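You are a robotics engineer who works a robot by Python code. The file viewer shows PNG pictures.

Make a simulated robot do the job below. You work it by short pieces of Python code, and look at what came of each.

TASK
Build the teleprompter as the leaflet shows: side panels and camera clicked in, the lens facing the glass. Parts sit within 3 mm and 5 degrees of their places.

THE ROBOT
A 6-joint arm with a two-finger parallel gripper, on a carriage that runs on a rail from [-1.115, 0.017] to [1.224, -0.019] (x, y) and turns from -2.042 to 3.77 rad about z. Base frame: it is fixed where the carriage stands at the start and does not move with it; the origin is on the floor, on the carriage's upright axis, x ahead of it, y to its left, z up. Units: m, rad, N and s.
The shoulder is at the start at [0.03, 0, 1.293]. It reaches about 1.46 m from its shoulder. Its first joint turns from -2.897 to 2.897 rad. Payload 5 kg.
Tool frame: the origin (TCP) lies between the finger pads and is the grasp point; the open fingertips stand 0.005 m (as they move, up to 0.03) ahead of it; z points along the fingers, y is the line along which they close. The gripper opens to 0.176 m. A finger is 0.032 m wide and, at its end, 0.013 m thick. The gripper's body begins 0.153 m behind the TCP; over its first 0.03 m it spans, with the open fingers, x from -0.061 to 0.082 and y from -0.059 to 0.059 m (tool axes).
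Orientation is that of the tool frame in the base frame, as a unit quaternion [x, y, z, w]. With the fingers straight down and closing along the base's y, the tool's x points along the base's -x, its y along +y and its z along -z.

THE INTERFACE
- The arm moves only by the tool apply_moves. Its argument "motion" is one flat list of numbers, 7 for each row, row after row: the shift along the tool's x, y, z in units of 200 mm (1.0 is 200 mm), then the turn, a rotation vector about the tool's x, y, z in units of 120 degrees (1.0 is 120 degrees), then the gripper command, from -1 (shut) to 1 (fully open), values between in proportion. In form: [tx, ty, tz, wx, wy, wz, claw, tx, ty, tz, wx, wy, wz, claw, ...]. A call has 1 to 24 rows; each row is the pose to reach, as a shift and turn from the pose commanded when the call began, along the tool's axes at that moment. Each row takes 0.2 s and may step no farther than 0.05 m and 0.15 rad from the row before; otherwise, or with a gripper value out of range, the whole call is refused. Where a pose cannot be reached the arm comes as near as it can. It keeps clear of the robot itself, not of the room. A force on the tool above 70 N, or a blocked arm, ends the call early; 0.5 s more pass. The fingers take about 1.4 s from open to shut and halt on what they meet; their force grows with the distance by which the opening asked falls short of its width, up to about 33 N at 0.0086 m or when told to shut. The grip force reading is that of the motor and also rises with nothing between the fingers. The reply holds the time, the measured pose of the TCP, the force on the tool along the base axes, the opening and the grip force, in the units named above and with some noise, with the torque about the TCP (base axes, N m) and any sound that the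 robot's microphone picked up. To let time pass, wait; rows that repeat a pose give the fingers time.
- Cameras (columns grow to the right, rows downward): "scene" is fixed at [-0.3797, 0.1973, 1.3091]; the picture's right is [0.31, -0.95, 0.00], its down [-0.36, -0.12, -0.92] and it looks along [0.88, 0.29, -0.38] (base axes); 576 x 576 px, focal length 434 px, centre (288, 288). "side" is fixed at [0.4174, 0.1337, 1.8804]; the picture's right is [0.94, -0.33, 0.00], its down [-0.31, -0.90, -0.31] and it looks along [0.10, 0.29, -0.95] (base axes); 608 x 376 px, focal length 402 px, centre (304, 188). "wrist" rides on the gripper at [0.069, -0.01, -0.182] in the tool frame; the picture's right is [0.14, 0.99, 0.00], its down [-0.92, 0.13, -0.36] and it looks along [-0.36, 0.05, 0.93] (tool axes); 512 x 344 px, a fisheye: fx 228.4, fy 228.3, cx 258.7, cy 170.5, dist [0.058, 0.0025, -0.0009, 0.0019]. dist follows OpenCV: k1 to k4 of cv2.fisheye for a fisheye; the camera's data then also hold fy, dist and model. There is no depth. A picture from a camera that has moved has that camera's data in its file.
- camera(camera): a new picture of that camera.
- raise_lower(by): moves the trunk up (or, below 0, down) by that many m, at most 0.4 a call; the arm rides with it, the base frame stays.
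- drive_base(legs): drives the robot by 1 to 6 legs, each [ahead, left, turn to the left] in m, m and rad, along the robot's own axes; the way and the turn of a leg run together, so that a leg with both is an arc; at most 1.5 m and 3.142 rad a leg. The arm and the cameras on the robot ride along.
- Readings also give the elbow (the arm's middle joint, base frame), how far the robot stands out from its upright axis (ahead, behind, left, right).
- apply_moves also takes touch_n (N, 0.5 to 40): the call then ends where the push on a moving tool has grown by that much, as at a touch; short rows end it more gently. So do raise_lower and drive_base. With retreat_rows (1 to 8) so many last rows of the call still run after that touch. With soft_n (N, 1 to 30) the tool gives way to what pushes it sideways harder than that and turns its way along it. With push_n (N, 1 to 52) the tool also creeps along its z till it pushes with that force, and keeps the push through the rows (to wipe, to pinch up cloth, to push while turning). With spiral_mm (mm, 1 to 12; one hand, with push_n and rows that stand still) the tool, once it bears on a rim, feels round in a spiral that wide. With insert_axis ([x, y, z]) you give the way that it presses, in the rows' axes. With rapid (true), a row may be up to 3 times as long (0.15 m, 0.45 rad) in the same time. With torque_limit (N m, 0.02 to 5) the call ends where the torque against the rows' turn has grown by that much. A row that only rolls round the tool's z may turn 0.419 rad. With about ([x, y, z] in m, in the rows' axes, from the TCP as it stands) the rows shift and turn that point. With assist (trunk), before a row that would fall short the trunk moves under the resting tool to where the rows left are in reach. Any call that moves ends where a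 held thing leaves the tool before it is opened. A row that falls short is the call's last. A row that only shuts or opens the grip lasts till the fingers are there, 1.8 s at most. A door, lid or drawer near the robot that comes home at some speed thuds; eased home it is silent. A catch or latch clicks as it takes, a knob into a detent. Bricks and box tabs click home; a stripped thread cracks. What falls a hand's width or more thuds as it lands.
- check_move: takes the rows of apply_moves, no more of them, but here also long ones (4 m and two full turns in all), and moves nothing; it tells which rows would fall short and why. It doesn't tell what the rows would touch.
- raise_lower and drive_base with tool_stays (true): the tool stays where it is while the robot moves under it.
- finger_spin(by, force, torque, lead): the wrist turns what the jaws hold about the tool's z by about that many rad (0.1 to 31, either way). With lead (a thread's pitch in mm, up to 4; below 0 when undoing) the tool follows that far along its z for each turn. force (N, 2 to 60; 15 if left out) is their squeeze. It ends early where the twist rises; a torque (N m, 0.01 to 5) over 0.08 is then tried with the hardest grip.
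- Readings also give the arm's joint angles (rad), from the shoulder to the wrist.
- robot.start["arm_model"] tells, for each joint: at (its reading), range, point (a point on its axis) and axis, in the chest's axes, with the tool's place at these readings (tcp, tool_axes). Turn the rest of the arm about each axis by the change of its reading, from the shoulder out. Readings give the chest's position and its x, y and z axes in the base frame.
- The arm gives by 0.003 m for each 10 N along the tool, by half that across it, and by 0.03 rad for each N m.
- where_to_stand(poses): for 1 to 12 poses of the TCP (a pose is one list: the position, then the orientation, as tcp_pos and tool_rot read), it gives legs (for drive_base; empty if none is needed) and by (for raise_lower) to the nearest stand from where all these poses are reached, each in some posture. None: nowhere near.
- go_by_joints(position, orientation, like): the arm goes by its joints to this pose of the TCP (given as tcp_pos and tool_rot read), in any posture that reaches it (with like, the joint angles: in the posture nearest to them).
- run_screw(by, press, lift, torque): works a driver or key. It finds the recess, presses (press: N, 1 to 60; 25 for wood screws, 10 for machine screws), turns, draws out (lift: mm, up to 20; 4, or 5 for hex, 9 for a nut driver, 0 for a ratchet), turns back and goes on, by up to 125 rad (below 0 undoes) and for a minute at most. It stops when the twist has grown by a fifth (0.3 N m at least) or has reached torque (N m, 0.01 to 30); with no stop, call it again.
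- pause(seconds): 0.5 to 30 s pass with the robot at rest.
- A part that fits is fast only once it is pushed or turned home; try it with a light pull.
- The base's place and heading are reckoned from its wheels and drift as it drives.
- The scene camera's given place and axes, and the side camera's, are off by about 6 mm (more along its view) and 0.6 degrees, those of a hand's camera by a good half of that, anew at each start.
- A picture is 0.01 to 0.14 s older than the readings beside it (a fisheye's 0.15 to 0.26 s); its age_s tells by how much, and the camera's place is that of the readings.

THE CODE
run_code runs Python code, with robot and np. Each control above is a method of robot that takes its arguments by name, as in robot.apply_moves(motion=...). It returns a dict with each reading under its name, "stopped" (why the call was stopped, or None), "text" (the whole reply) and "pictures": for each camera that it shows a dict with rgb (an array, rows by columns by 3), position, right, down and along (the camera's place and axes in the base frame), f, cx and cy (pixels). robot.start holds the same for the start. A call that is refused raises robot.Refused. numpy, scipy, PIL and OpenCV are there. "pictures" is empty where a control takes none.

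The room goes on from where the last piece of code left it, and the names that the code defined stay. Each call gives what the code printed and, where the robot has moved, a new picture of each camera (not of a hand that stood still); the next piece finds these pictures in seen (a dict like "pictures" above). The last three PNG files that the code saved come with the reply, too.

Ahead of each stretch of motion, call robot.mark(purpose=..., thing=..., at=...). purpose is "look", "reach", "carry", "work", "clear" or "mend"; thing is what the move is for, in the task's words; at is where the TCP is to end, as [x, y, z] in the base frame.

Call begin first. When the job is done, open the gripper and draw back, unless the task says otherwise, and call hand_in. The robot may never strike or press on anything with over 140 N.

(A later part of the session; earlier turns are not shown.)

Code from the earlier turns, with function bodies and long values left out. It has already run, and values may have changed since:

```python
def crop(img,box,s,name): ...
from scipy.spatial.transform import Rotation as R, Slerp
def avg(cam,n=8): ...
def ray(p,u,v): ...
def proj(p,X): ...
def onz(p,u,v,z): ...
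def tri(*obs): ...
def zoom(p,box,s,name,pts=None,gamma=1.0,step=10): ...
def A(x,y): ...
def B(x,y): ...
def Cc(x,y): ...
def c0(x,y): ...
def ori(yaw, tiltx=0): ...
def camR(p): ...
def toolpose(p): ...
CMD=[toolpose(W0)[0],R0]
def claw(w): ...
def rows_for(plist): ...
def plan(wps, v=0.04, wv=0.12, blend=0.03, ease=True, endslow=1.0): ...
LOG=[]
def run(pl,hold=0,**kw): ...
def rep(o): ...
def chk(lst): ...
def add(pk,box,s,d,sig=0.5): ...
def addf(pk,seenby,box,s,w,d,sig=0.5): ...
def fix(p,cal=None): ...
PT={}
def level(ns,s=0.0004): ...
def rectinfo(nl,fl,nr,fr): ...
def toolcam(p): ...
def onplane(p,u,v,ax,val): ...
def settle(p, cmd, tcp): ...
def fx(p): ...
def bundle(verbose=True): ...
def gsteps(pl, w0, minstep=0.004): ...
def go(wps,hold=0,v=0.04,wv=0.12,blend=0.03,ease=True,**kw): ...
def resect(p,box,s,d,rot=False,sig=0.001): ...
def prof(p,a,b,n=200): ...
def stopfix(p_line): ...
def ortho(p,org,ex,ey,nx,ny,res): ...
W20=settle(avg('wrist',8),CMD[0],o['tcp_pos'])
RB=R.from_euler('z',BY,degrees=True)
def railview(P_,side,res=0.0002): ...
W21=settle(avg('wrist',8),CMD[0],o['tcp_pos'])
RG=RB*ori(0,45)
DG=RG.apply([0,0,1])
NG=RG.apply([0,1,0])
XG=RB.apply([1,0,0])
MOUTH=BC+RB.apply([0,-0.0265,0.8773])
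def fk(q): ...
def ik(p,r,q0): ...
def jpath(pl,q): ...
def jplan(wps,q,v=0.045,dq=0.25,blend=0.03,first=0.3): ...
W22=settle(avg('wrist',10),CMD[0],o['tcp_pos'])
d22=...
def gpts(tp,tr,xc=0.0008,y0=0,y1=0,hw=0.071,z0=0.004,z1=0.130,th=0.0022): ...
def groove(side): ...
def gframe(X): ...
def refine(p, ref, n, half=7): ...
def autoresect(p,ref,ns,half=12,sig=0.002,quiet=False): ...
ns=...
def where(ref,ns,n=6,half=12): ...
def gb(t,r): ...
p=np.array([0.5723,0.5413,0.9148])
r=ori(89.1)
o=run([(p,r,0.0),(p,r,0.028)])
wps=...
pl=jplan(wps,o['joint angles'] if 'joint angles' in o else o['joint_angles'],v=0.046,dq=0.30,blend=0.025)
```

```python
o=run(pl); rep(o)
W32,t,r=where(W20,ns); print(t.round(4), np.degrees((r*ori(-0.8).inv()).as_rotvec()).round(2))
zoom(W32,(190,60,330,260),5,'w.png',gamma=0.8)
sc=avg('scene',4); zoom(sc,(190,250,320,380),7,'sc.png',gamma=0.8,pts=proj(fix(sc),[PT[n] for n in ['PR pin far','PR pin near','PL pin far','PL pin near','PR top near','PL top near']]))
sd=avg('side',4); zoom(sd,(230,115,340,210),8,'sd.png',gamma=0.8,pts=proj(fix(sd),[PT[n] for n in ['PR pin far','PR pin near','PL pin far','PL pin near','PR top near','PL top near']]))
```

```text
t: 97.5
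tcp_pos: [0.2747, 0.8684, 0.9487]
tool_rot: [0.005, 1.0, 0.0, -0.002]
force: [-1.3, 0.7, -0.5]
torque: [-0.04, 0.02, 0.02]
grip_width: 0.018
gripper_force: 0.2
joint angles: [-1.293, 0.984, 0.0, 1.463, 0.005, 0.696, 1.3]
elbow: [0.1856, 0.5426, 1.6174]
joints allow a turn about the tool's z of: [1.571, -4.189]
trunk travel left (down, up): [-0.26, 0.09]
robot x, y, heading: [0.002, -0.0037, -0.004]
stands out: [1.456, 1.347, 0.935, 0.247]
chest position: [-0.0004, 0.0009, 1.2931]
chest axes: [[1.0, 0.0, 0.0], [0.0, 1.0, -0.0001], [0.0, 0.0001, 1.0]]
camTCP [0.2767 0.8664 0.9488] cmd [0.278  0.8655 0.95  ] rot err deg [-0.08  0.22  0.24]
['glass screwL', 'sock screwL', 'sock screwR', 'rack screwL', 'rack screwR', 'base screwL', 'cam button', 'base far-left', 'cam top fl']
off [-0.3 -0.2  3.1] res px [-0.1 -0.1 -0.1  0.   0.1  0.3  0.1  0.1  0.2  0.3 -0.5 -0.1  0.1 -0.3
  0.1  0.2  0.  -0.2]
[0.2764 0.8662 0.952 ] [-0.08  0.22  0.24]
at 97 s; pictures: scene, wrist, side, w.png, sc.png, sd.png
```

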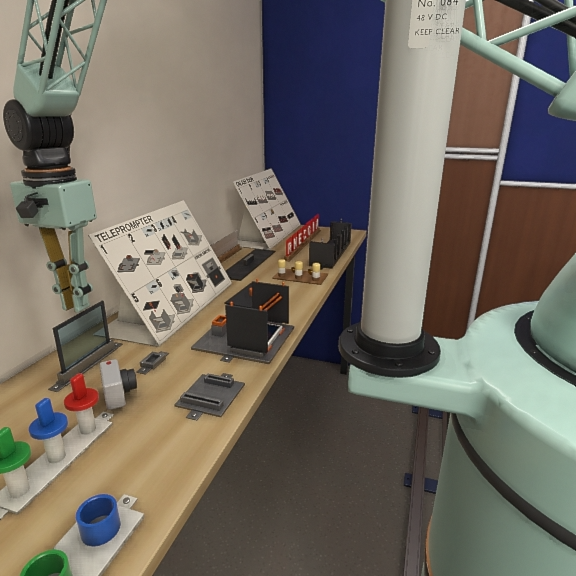

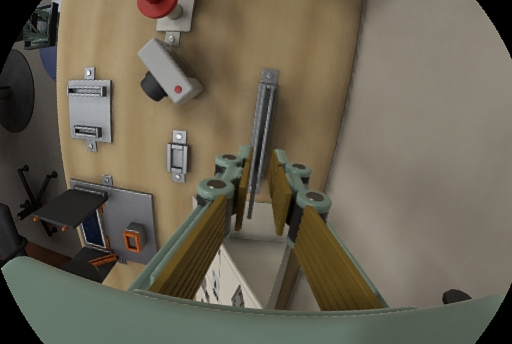

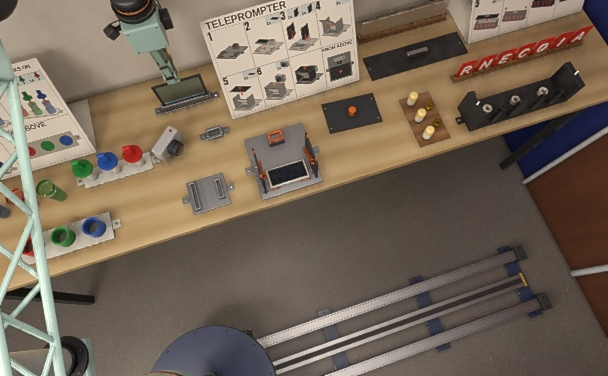

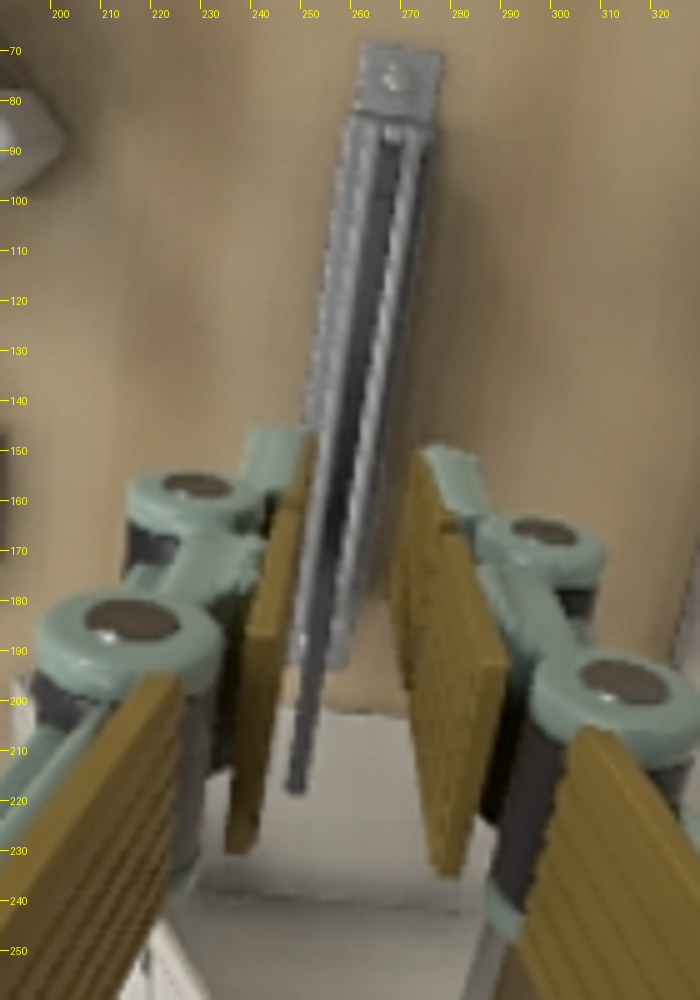

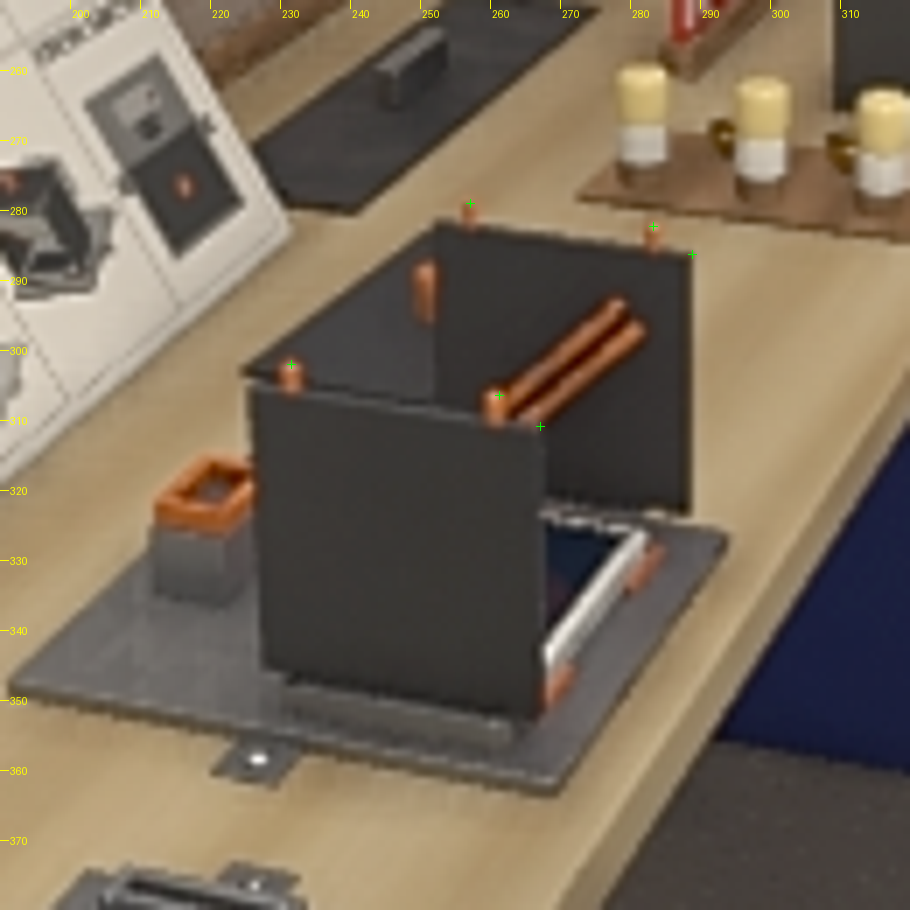

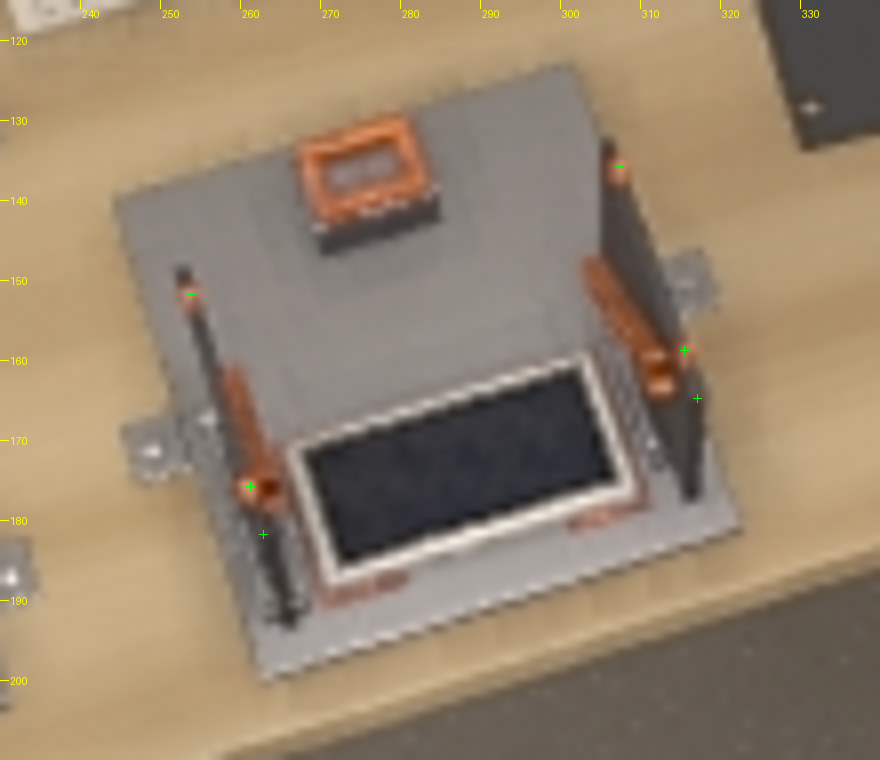

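```python
W32=avg('wrist',12); t=autoresect(W32,W20,ns,sig=0.0012); print(t.round(4))
zoom(W32,(235,70,295,140),14,'w.png',gamma=0.8,step=5,pts=proj(fx(W32),[PT['glass tl'],PT['glass tr']]))
zoom(W32,(225,170,285,240),14,'w2.png',gamma=0.8,step=5,pts=proj(fx(W32),[PT['glass tl'],PT['glass tr']]))
print(PT['glass tl'],PT['glass tr'])
sc=avg('scene',8); zoom(sc,(40,290,130,400),9,'sc.png',gamma=0.8,pts=proj(fix(sc),[PT['glass tl'],PT['glass tr']]))
print(onz(fx(W32),(249.4,218.6),0.909))
```

```text
['glass screwL', 'sock screwL', 'sock screwR', 'rack screwL', 'rack screwR', 'base screwL', 'cam button', 'base far-left', 'cam top fl']
off [-0.2 -0.3  2.8] res px [-0.  -0.2 -0.1  0.1  0.1  0.3  0.   0.1  0.2  0.3 -0.5 -0.1  0.1 -0.3
  0.1  0.3 -0.  -0.2]
[0.2765 0.8661 0.9516]
[0.20603803 0.86368705 0.90983791] [0.34878831 0.86219478 0.90976153]
Traceback (most recent call last):
  File "code81", line 6, in <module>
    print(onz(fx(W32),(249.4,218.6),0.909))
          ~~~^^^^^^^^^^^^^^^^^^^^^^^^^^^^^
TypeError: onz() missing 1 required positional argument: 'z'
at 97 s; pictures: w.png, w2.png, sc.png
```

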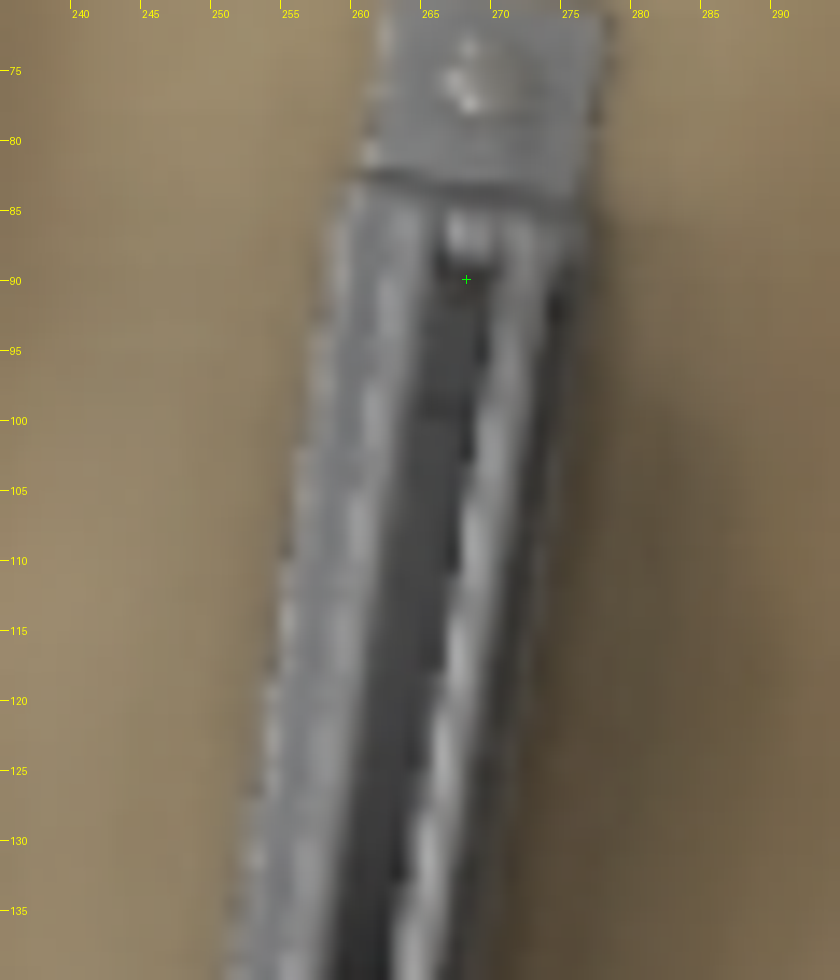

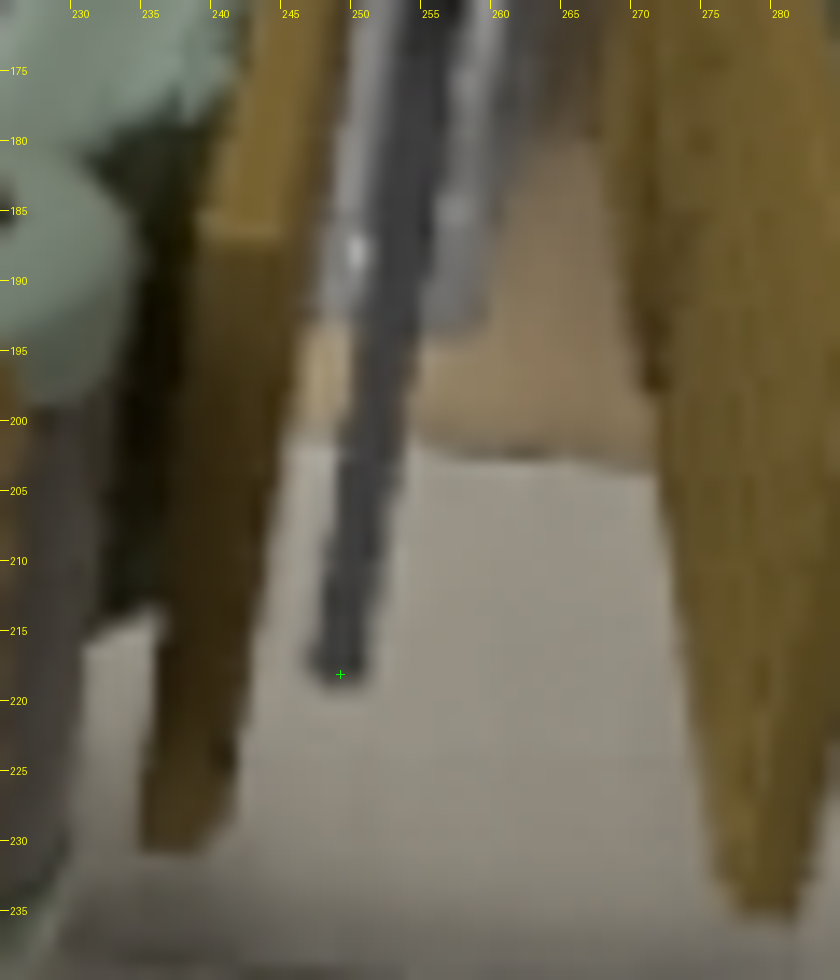

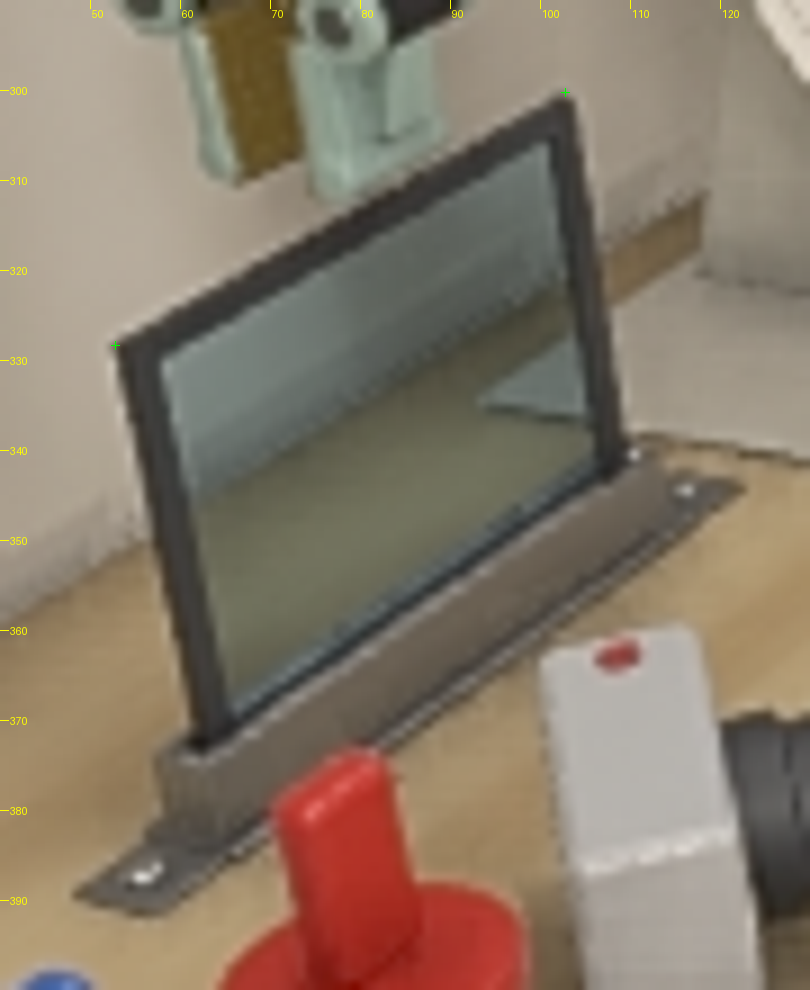

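```python
for nm in ['W20','W21','W22','W23','W24','W25','W26','W27','W28','W29']:
    if nm in globals():
        p=globals()[nm]; print(nm,toolpose(p)[0].round(4),None if 'off' not in p else (p['off']*1000).round(1),p.get('cmd'))
for i,o_ in enumerate(LOG[-32:]): print(len(LOG)-32+i,o_['t'],o_['tcp_pos'],o_['force'],o_['grip_width'],o_['stopped'])
print(onz(fx(W32),249.4,218.9,0.9098).round(4),onz(fx(W32),268.2,89.0,0.9098).round(4))
```

```text
W20 [0.2788 0.8629 0.9598] [-0.7 -0.5  1. ] [0.2777 0.8646 0.958 ]
W21 [0.2779 0.8665 0.9135] [0.9 1.1 0.9] [0.2775 0.8648 0.9135]
W22 [0.4983 0.3894 1.003 ] [-0.7  0.5  1.1] [0.49631863 0.38942583 1.00457922]
W23 [0.496  0.4022 0.9908] [ 2.6  0.6 -1.1] None
W24 [0.2758 0.8627 0.9386] [1.  1.7 2.1] None
W25 [0.2814 0.865  0.9396] [-1.   1.3 -1.3] None
W26 [0.2777 0.8663 0.9312] [1.2 0.5 1.5] None
W27 [0.2777 0.8665 0.9314] [ 0.4 -0.   0.5] None
W28 [0.2805 0.8643 0.9236] [-0.1  0.9  0.6] None
20 36.9 [0.5717, 0.5416, 0.9106] [-0.6, 0.3, 0.7] 0.0259 None
21 40.7 [0.2288, 0.5585, 0.9114] [-0.3, 0.2, 0.2] 0.0259 None
22 41.7 [0.2278, 0.5568, 0.9101] [0.0, -0.4, 0.0] 0.006 None
23 44.8 [0.4213, 0.5457, 0.9333] [0.2, 0.2, -1.1] 0.006 None
24 46.4 [0.4235, 0.5474, 0.9222] [-0.4, -0.1, -1.3] 0.006 stopped in row 6: the force on the tool changed by as much as was asked; the commanded pose now lies on the row's line, as far along as the tool got
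25 48.3 [0.4234, 0.5443, 0.9111] [5.1, -1.4, -1.1] 0.006 stopped in row 7: the force on the tool changed by as much as was asked; the commanded pose now lies on the row's line, as far along as the tool got
26 49.2 [0.4234, 0.5443, 0.9111] [2.1, -3.4, 9.2] 0.006 None
27 50.1 [0.4235, 0.5443, 0.9111] [-1.5, -1.4, -8.0] 0.006 None
28 51.0 [0.4248, 0.5429, 0.9108] [0.7, -0.4, -0.4] 0.0298 None
29 54.8 [0.2794, 0.863, 0.9598] [-0.3, -0.7, -0.1] 0.0298 None
30 56.1 [0.2784, 0.8681, 0.9138] [-0.2, 0.3, 0.0] 0.0183 None
31 57.3 [0.2784, 0.868, 0.9139] [-0.1, -0.3, -0.8] 0.0048 None
32 62.0 [0.4979, 0.3895, 1.0029] [0.5, 0.0, -1.2] 0.0048 None
33 63.7 [0.4977, 0.4035, 0.9883] [0.1, -0.2, -0.6] 0.0048 stopped in row 4: the force on the tool changed by as much as was asked; the commanded pose now lies on the row's line, as far along as the tool got
34 68.2 [0.2768, 0.8632, 0.9395] [-0.1, -0.6, -1.3] 0.0048 None
35 69.1 [0.2795, 0.8646, 0.9397] [0.8, -0.2, -1.1] 0.0048 None
36 70.5 [0.283, 0.8654, 0.932] [0.4, 0.7, -0.1] 0.0048 stopped in row 5: the force on the tool changed by as much as was asked; the commanded pose now lies on the row's line, as far along as the tool got
37 72.8 [0.2775, 0.8669, 0.9317] [0.7, -0.1, -0.5] 0.0048 None
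38 73.9 [0.278, 0.8669, 0.9312] [1.4, 0.2, -0.5] 0.0048 stopped in row 3: the force on the tool changed by as much as was asked; the commanded pose now lies on the row's line, as far along as the tool got
39 75.5 [0.2775, 0.8653, 0.9304] [1.2, 0.0, -2.0] 0.0048 stopped in row 6: the force on the tool changed by as much as was asked; the commanded pose now lies on the row's line, as far along as the tool got
40 77.8 [0.2798, 0.8643, 0.9236] [0.1, -0.2, -0.8] 0.0048 None
41 79.5 [0.2807, 0.8644, 0.9135] [-0.3, 0.6, 0.8] 0.0048 stopped in row 4: the force on the tool changed by as much as was asked; the commanded pose now lies on the row's line, as far along as the tool got
42 80.4 [0.2804, 0.8645, 0.9135] [-0.6, -0.2, 0.8] 0.0258 None
43 84.6 [0.5679, 0.5466, 0.9453] [0.6, 0.3, -0.4] 0.0302 None
44 86.5 [0.568, 0.5453, 0.913] [0.1, -0.4, -0.3] 0.0302 None
45 87.5 [0.5682, 0.5452, 0.9128] [0.1, -0.4, 0.9] 0.0059 None
46 89.2 [0.5714, 0.5427, 0.9131] [1.1, 0.4, -0.9] 0.0059 None
47 90.3 [0.5718, 0.5413, 0.9125] [0.8, -2.7, 13.1] 0.0059 None
48 91.6 [0.5719, 0.5413, 0.9125] [-1.4, -3.1, 0.6] 0.0059 None
49 92.7 [0.5719, 0.5413, 0.9125] [-0.2, -1.0, -6.2] 0.0059 None
50 93.6 [0.5739, 0.5424, 0.9136] [0.3, -0.4, -0.2] 0.028 None
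51 97.5 [0.2747, 0.8684, 0.9487] [-1.3, 0.7, -0.5] 0.018 None
[0.3498 0.8624 0.9098] [0.2052 0.8635 0.9098]
at 97 s; pictures: none, as the robot has not moved
```

```python
robot.mark(purpose='reach',thing='glass',at=[0.278,0.8648,0.9135])
o=go([((0.2783,0.8645,0.9135),ori(-0.8),0.018)],v=0.012,touch_n=3); 
print(o['tcp_pos'],o['force'],o['stopped'])
if not o['stopped']:
    o=run([(CMD[0],CMD[1],0.0)],hold=1); rep(o)
W33,t,r=where(W21,ns); print(t.round(4), np.degrees((r*ori(-0.8).inv()).as_rotvec()).round(2))
zoom(W33,(215,50,315,250),5,'w.png',gamma=0.8)
zoom(W21,(215,50,315,250),5,'w2.png',gamma=0.8)
```

```text
[0.278, 0.8646, 0.9129] [-0.1, 0.6, -0.2] None
t: 100.2
tcp_pos: [0.2779, 0.8645, 0.913]
tool_rot: [0.004, 1.0, 0.002, -0.002]
force: [-0.1, 1.5, -0.7]
mean force: [0.01, 0.37, 0.02]
torque: [0.11, 0.02, -0.03]
grip_width: 0.0048
gripper_force: 30.3
joint angles: [-1.29, 1.023, 0.0, 1.468, 0.009, 0.648, 1.295]
elbow: [0.1905, 0.5575, 1.5957]
joints allow a turn about the tool's z of: [1.571, -4.189]
trunk travel left (down, up): [-0.26, 0.09]
robot x, y, heading: [0.002, -0.0037, -0.004]
stands out: [1.456, 1.347, 0.931, 0.247]
chest position: [-0.0004, 0.0008, 1.2931]
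chest axes: [[1.0, 0.0, 0.0], [0.0, 1.0, 0.0], [0.0, 0.0, 1.0]]
camTCP [0.2777 0.8654 0.912 ] cmd [0.2783 0.8645 0.9135] rot err deg [0.15 0.22 0.27]
['glass screwL', 'sock screwL', 'sock screwR', 'rack screwL', 'rack screwR', 'base screwL', 'cam button', 'base far-left', 'cam top fl']
off [-0.1 -0.3  1.4] res px [ 0.   0.2  0.1  0.1 -0.1  0.2  0.   0.  -0.2 -0.2 -0.4 -0.4  0.1  0.
  0.1  0.1  0.1 -0. ]
[0.2776 0.8651 0.9133] [0.15 0.22 0.27]
at 100 s; pictures: scene, wrist, side, w.png, w2.png
```

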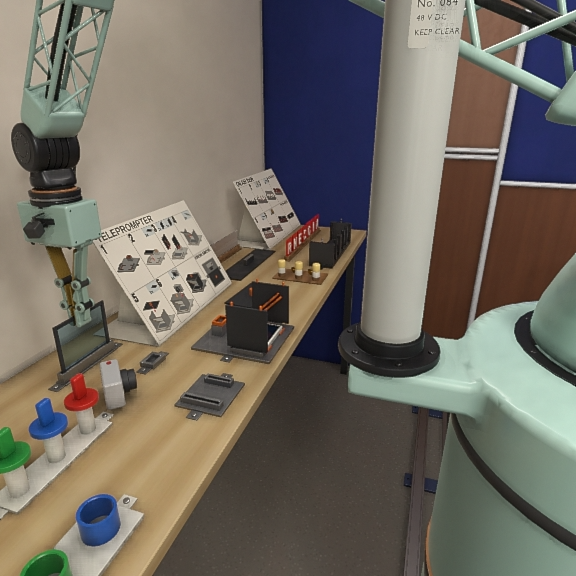

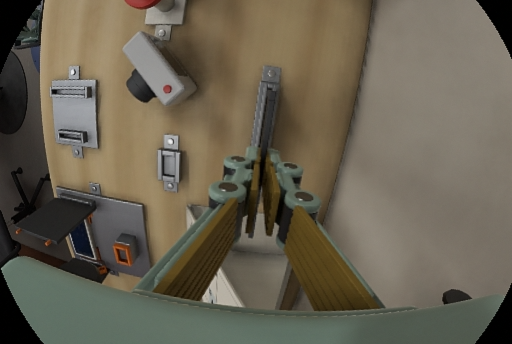

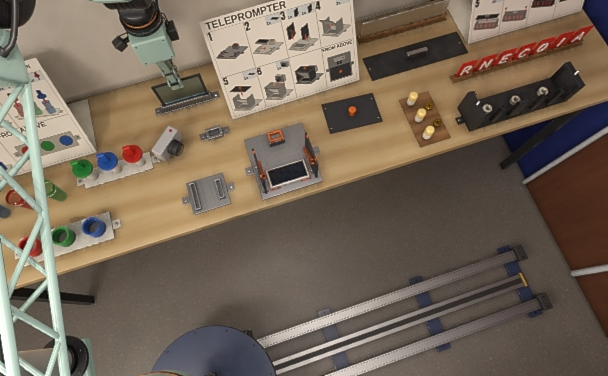

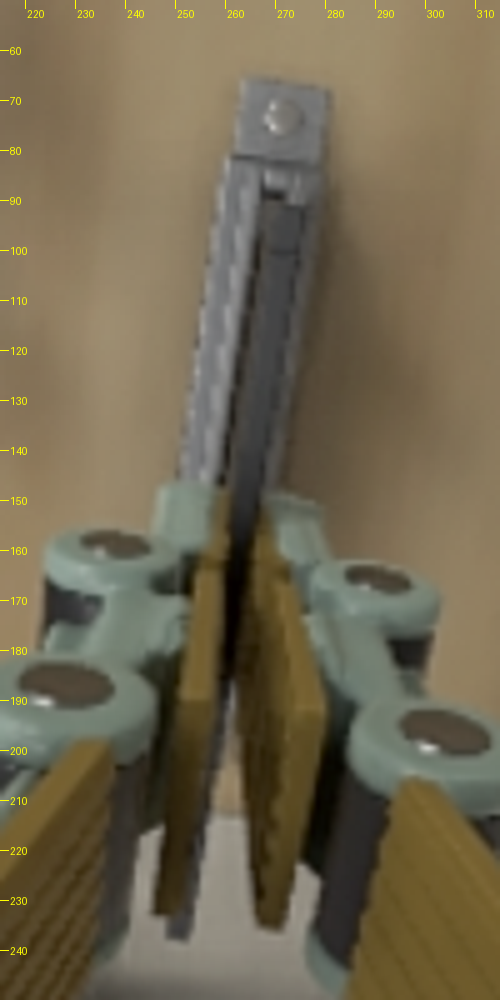

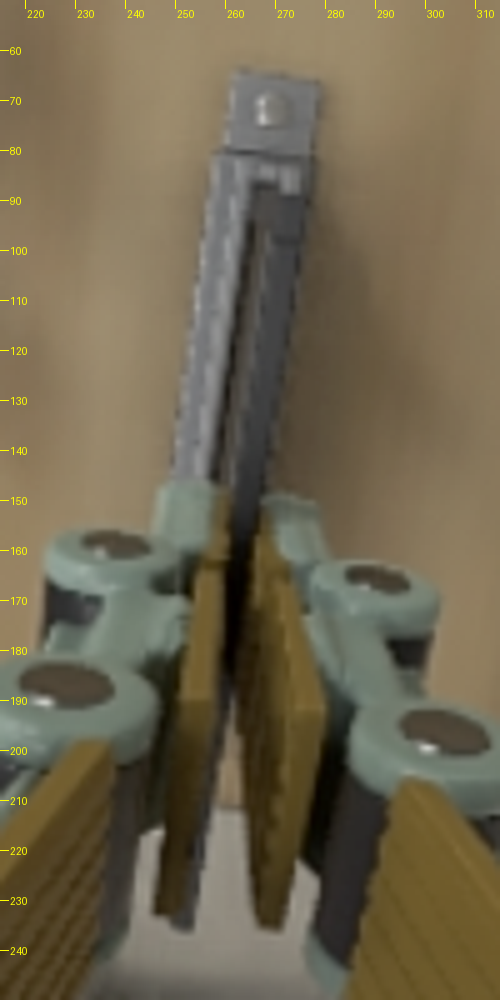

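```python
W33=avg('wrist',12); t=autoresect(W33,W21,ns,sig=0.0012)
zoom(W33,(250,75,290,115),22,'w.png',gamma=0.7,step=5)
zoom(W33,(235,210,275,250),22,'w2.png',gamma=0.8,step=5)
zoom(W21,(235,210,275,250),22,'w3.png',gamma=0.8,step=5)
tc=toolcam(W33)
for uv in [(250.5,237.9),(251.7,236.2),(272,90.8),(272,88.5)]: print(uv,onz(tc,*uv,0.0037).round(4))
for X in [(0.0715,0,0.0037),(0.0715,0,0.13),(-0.0715,0,0.0037),(-0.0715,0,0.13)]: print(X,proj(tc,np.array(X)).round(1))
```

```text
['glass screwL', 'sock screwL', 'sock screwR', 'rack screwL', 'rack screwR', 'base screwL', 'cam button', 'base far-left', 'cam top fl']
off [-0.1 -0.4  1.3] res px [ 0.   0.2  0.1  0.1 -0.1  0.2 -0.  -0.  -0.2 -0.2 -0.4 -0.4  0.1  0.
  0.1  0.1  0.  -0. ]
(250.5, 237.9) [-0.0715 -0.0006  0.0037]
(251.7, 236.2) [-0.0691  0.0004  0.0037]
(272, 90.8) [ 0.0705 -0.0015  0.0037]
(272, 88.5) [ 0.0723 -0.0018  0.0037]
(0.0715, 0, 0.0037) [274.1  89.8]
(0.0715, 0, 0.13) [268.2  88.2]
(-0.0715, 0, 0.0037) [251. 238.]
(-0.0715, 0, 0.13) [253.8 185.6]
at 100 s; pictures: w.png, w2.png, w3.png
```

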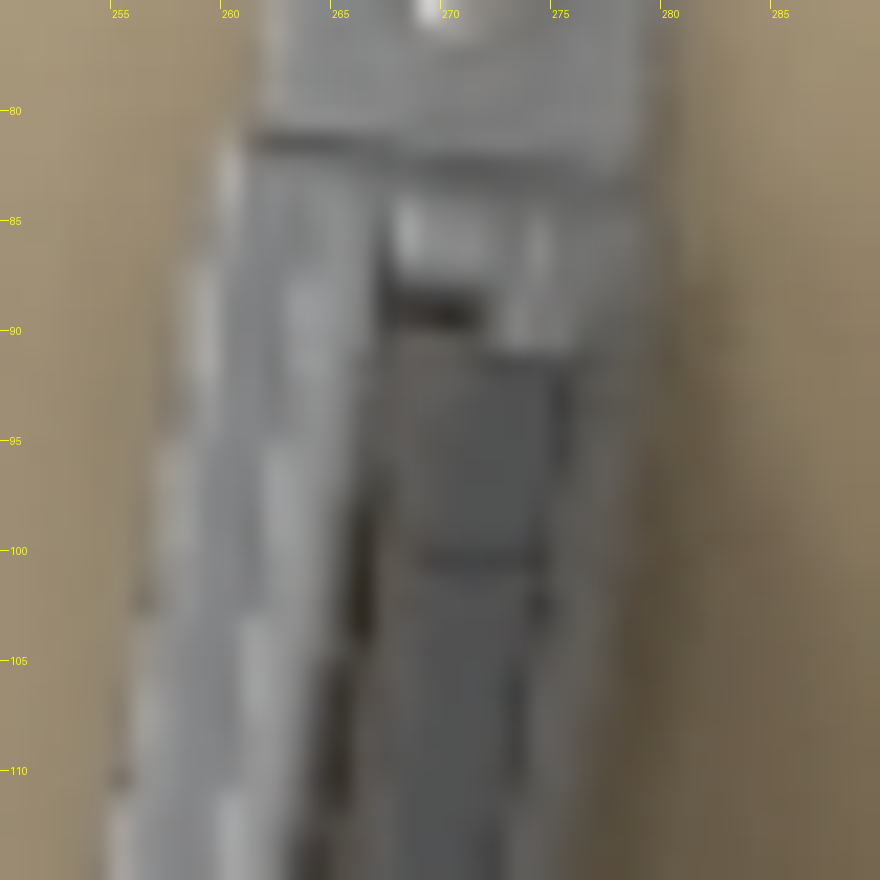

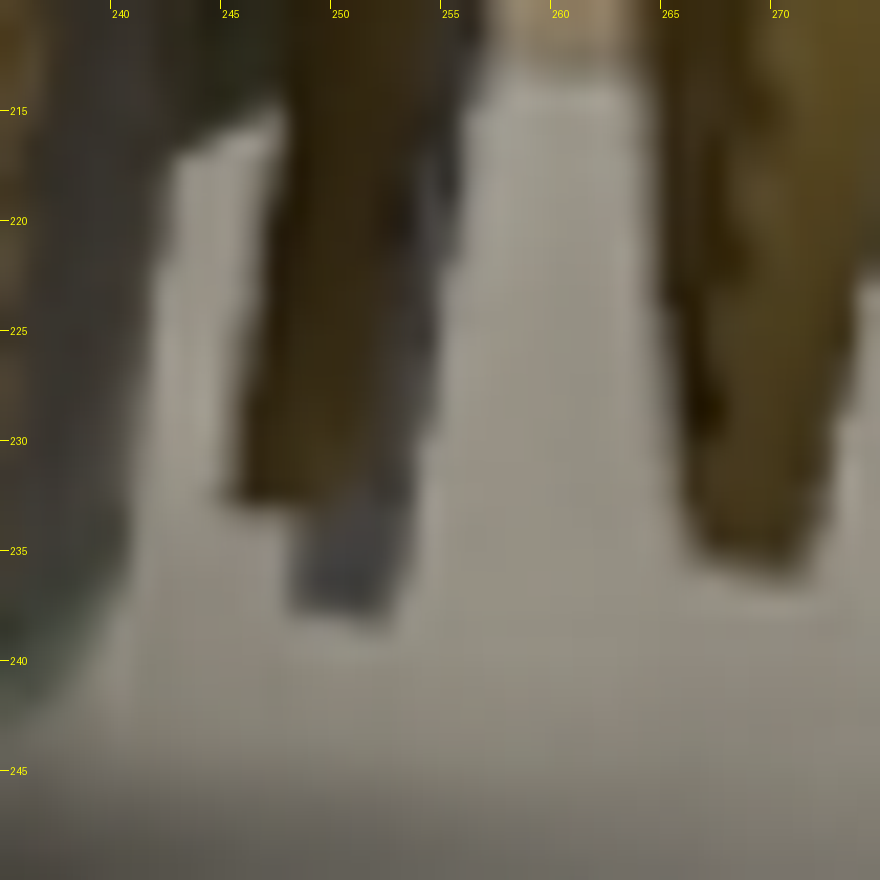

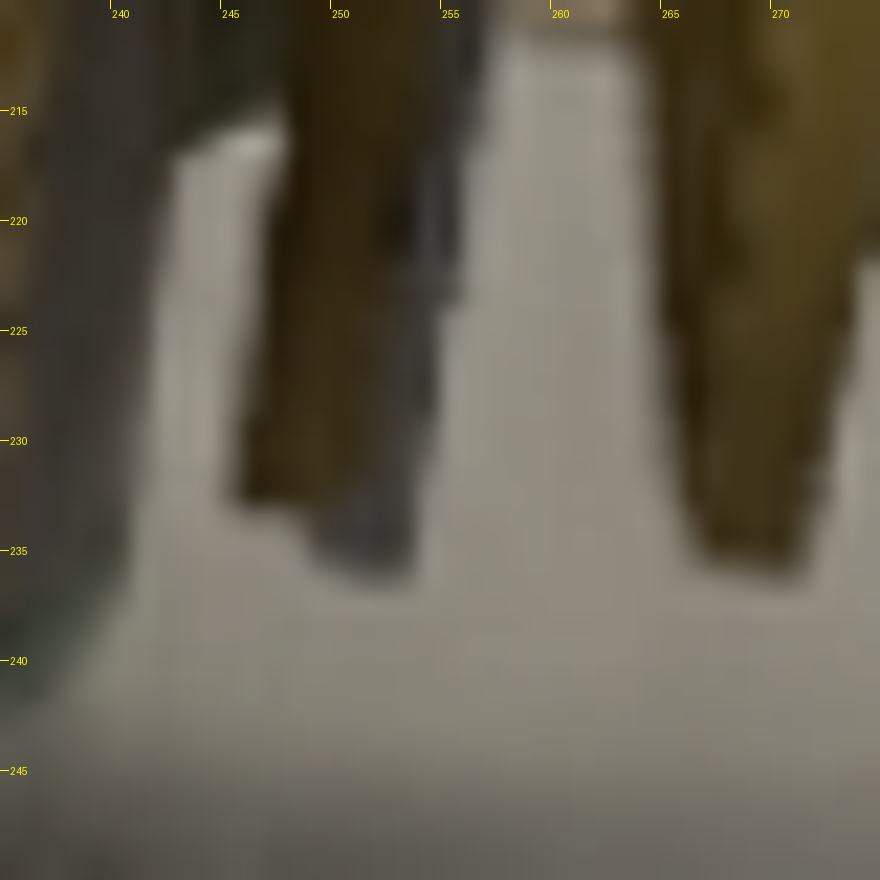

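```python
BOT=np.array([-0.0014,-0.0014,0.130])
RI=R.from_rotvec(RB.apply([np.radians(0.7),0,0]))*RG
def tcp_for(x,n,d,r=None):
    r=r or RI
    return MOUTH+x*XG+n*NG+d*DG-r.apply(BOT)
p0=tcp_for(-0.0005,0.0005,-0.068); p1=tcp_for(-0.0005,0.0005,-0.043)
print(p0.round(4),p1.round(4))
q=LOG[-1]['joint angles'] if 'joint angles' in LOG[-1] else LOG[-1]['joint_angles']
c=CMD[0]
wps=[((c[0],c[1],0.985),ori(-0.8),0.0),((0.325,0.73,1.075),ori(-0.8,4),0.0),((0.49,0.59,1.075),ori(-0.8,20),0.0),(p0+[0,0.004,0.026],RI,0.0),(p0,RI,0.0)]
pl=jplan(wps,q,v=0.046,dq=0.30,blend=0.02)
tail=[(p0+(p1-p0)*s,RI,0.0) for s in (0.15,0.35,0.55,0.72,0.86,0.95,1.0)]
pl=pl+tail
print(len(pl))
for a in pl: print(a[0].round(3),(a[0]+a[1].apply(BOT)).round(3), gframe(a[0]+a[1].apply(BOT)).round(3))
print(robot.check_move(motion=rows_for(pl[:24]))['text'])
print(robot.check_move(motion=rows_for(pl[::2][:20]+[pl[-1]]))['text'])
```

```text
[0.4934 0.377  1.0175] [0.4937 0.3946 0.9999]
27
[0.278 0.864 0.925] [0.28  0.863 0.795] [-0.223  0.185  0.301]
[0.278 0.864 0.952] [0.28  0.863 0.822] [-0.223  0.203  0.282]
[0.282 0.854 0.99 ] [0.283 0.854 0.86 ] [-0.219  0.224  0.248]
[0.294 0.82  1.015] [0.295 0.821 0.885] [-0.207  0.219  0.208]
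[0.306 0.784 1.039] [0.308 0.788 0.909] [-0.194  0.212  0.168]
[0.318 0.749 1.062] [0.32  0.755 0.932] [-0.181  0.206  0.128]
[0.342 0.715 1.075] [0.344 0.727 0.945] [-0.157  0.195  0.099]
[0.376 0.687 1.075] [0.377 0.706 0.946] [-0.123  0.181  0.083]
[0.41  0.658 1.075] [0.411 0.684 0.948] [-0.089  0.167  0.068]
[0.443 0.63  1.075] [0.444 0.663 0.949] [-0.056  0.154  0.052]
[0.472 0.605 1.075] [0.473 0.645 0.951] [-0.026  0.142  0.038]
[0.488 0.583 1.074] [0.489 0.628 0.952] [-0.01   0.131  0.026]
[0.49  0.563 1.071] [0.492 0.613 0.951] [-0.007  0.12   0.016]
[0.491 0.542 1.068] [0.493 0.598 0.95 ] [-0.006  0.109  0.006]
[0.491 0.514 1.064] [0.493 0.577 0.95 ] [-0.005  0.093 -0.009]
[0.492 0.474 1.058] [0.494 0.546 0.949] [-0.004  0.072 -0.03 ]
[0.493 0.43  1.051] [0.495 0.512 0.95 ] [-0.002  0.048 -0.055]
[0.493 0.393 1.044] [0.496 0.482 0.95 ] [-0.001  0.027 -0.075]
[0.493 0.378 1.026] [0.496 0.47  0.934] [-0.001  0.008 -0.073]
[0.493 0.377 1.018] [0.496 0.469 0.926] [-0.001  0.001 -0.068]
[0.493 0.38  1.015] [0.496 0.472 0.923] [-0.001  0.001 -0.064]
[0.494 0.383 1.011] [0.496 0.475 0.92 ] [-0.001  0.001 -0.059]
[0.494 0.387 1.008] [0.496 0.479 0.916] [-0.001  0.001 -0.054]
[0.494 0.39  1.005] [0.496 0.482 0.913] [-0.001  0.    -0.05 ]
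[0.494 0.392 1.002] [0.496 0.484 0.911] [-0.001  0.    -0.046]
[0.494 0.394 1.001] [0.496 0.486 0.909] [-0.001  0.001 -0.044]
[0.494 0.395 1.   ] [0.496 0.487 0.908] [-0.001  0.001 -0.043]
every row is in reach
every row is in reach
at 100 s; pictures: scene, wrist, side
```

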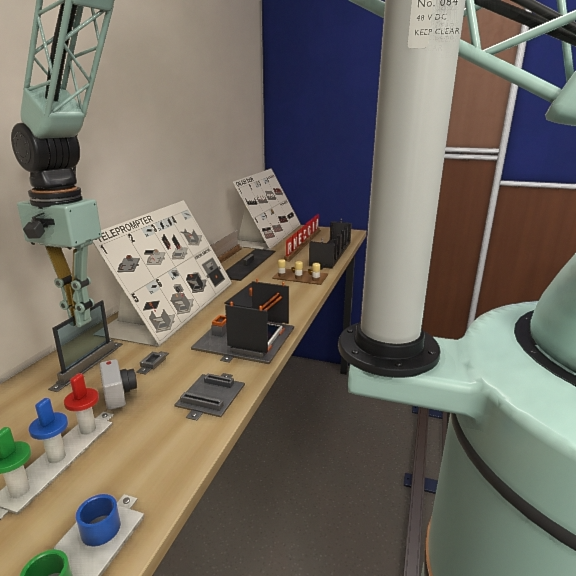

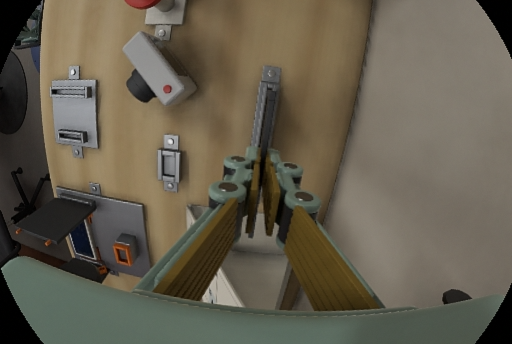

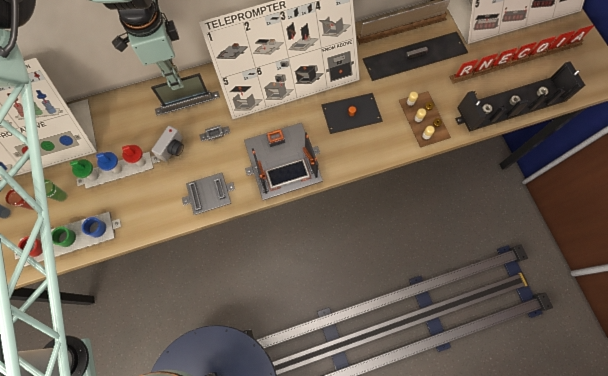

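```python
robot.mark(purpose='carry',thing='glass',at=[float(x) for x in tcp_for(0,0,0.096).round(4)])
o=run(pl[:20])
if not o['stopped']: o=run(pl[20:])
rep(o)
W34=avg('wrist',12)
gn=list(d22.keys())
t=autoresect(W34,W22,gn,half=8,sig=0.002); r=toolpose(W34)[1]
print('tcp',t.round(4),'bottom',gframe(t+r.apply(BOT)).round(4),'rot vs RG',np.degrees((r*RG.inv()).as_rotvec()).round(2))
zoom(W34,(200,50,330,190),7,'w.png',gamma=0.7)
zoom(W34,(245,70,305,115),16,'w2.png',gamma=0.6,step=5)
zoom(W34,(225,165,285,210),16,'w3.png',gamma=0.6,step=5)
```

```text
t: 106.6
tcp_pos: [0.4946, 0.3939, 0.9989]
tool_rot: [0.008, 0.922, 0.386, 0.0]
force: [0.2, 0.6, -1.6]
torque: [-0.05, -0.01, -0.04]
grip_width: 0.0048
gripper_force: 29.3
joint angles: [-0.326, 0.82, 0.0, 2.454, 2.019, 0.845, -1.73]
elbow: [0.5076, 0.1608, 1.7048]
joints allow a turn about the tool's z of: [4.712, -1.222]
trunk travel left (down, up): [-0.26, 0.09]
robot x, y, heading: [0.002, -0.0037, -0.004]
stands out: [1.456, 1.347, 0.424, 0.247]
chest position: [-0.0004, 0.0007, 1.2931]
chest axes: [[1.0, 0.0, 0.0], [0.0, 1.0, 0.0], [0.0, 0.0, 1.0]]
camTCP [0.4934 0.3942 0.998 ] cmd [0.4937 0.3946 0.9999] rot err deg [-0.13  0.34  0.14]
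['base near-left', 'base screwL', 'base far-left', 'base near-right', 'PL pin near', 'PL pin far', 'trayL near', 'trayL near tip', 'trayR near tip', 'trayR near', 'shoe fl', 'shoe fr']
off [ 0.5  0.5 -0.1] res px [-0.1  0.  -0.4 -0.2 -0.  -0.  -0.1 -0.4  0.3  0.4  0.8  0.1 -0.1 -0.1
 -0.2  0.2  0.3 -0.1  0.2 -0.1 -0.7  0.1 -0.4 -0. ]
tcp [0.4939 0.3947 0.9979] bottom [-0.0011 -0.0012 -0.0415] rot vs RG [0.57 0.33 0.14]
at 107 s; pictures: scene, wrist, side, w.png, w2.png, w3.png
```

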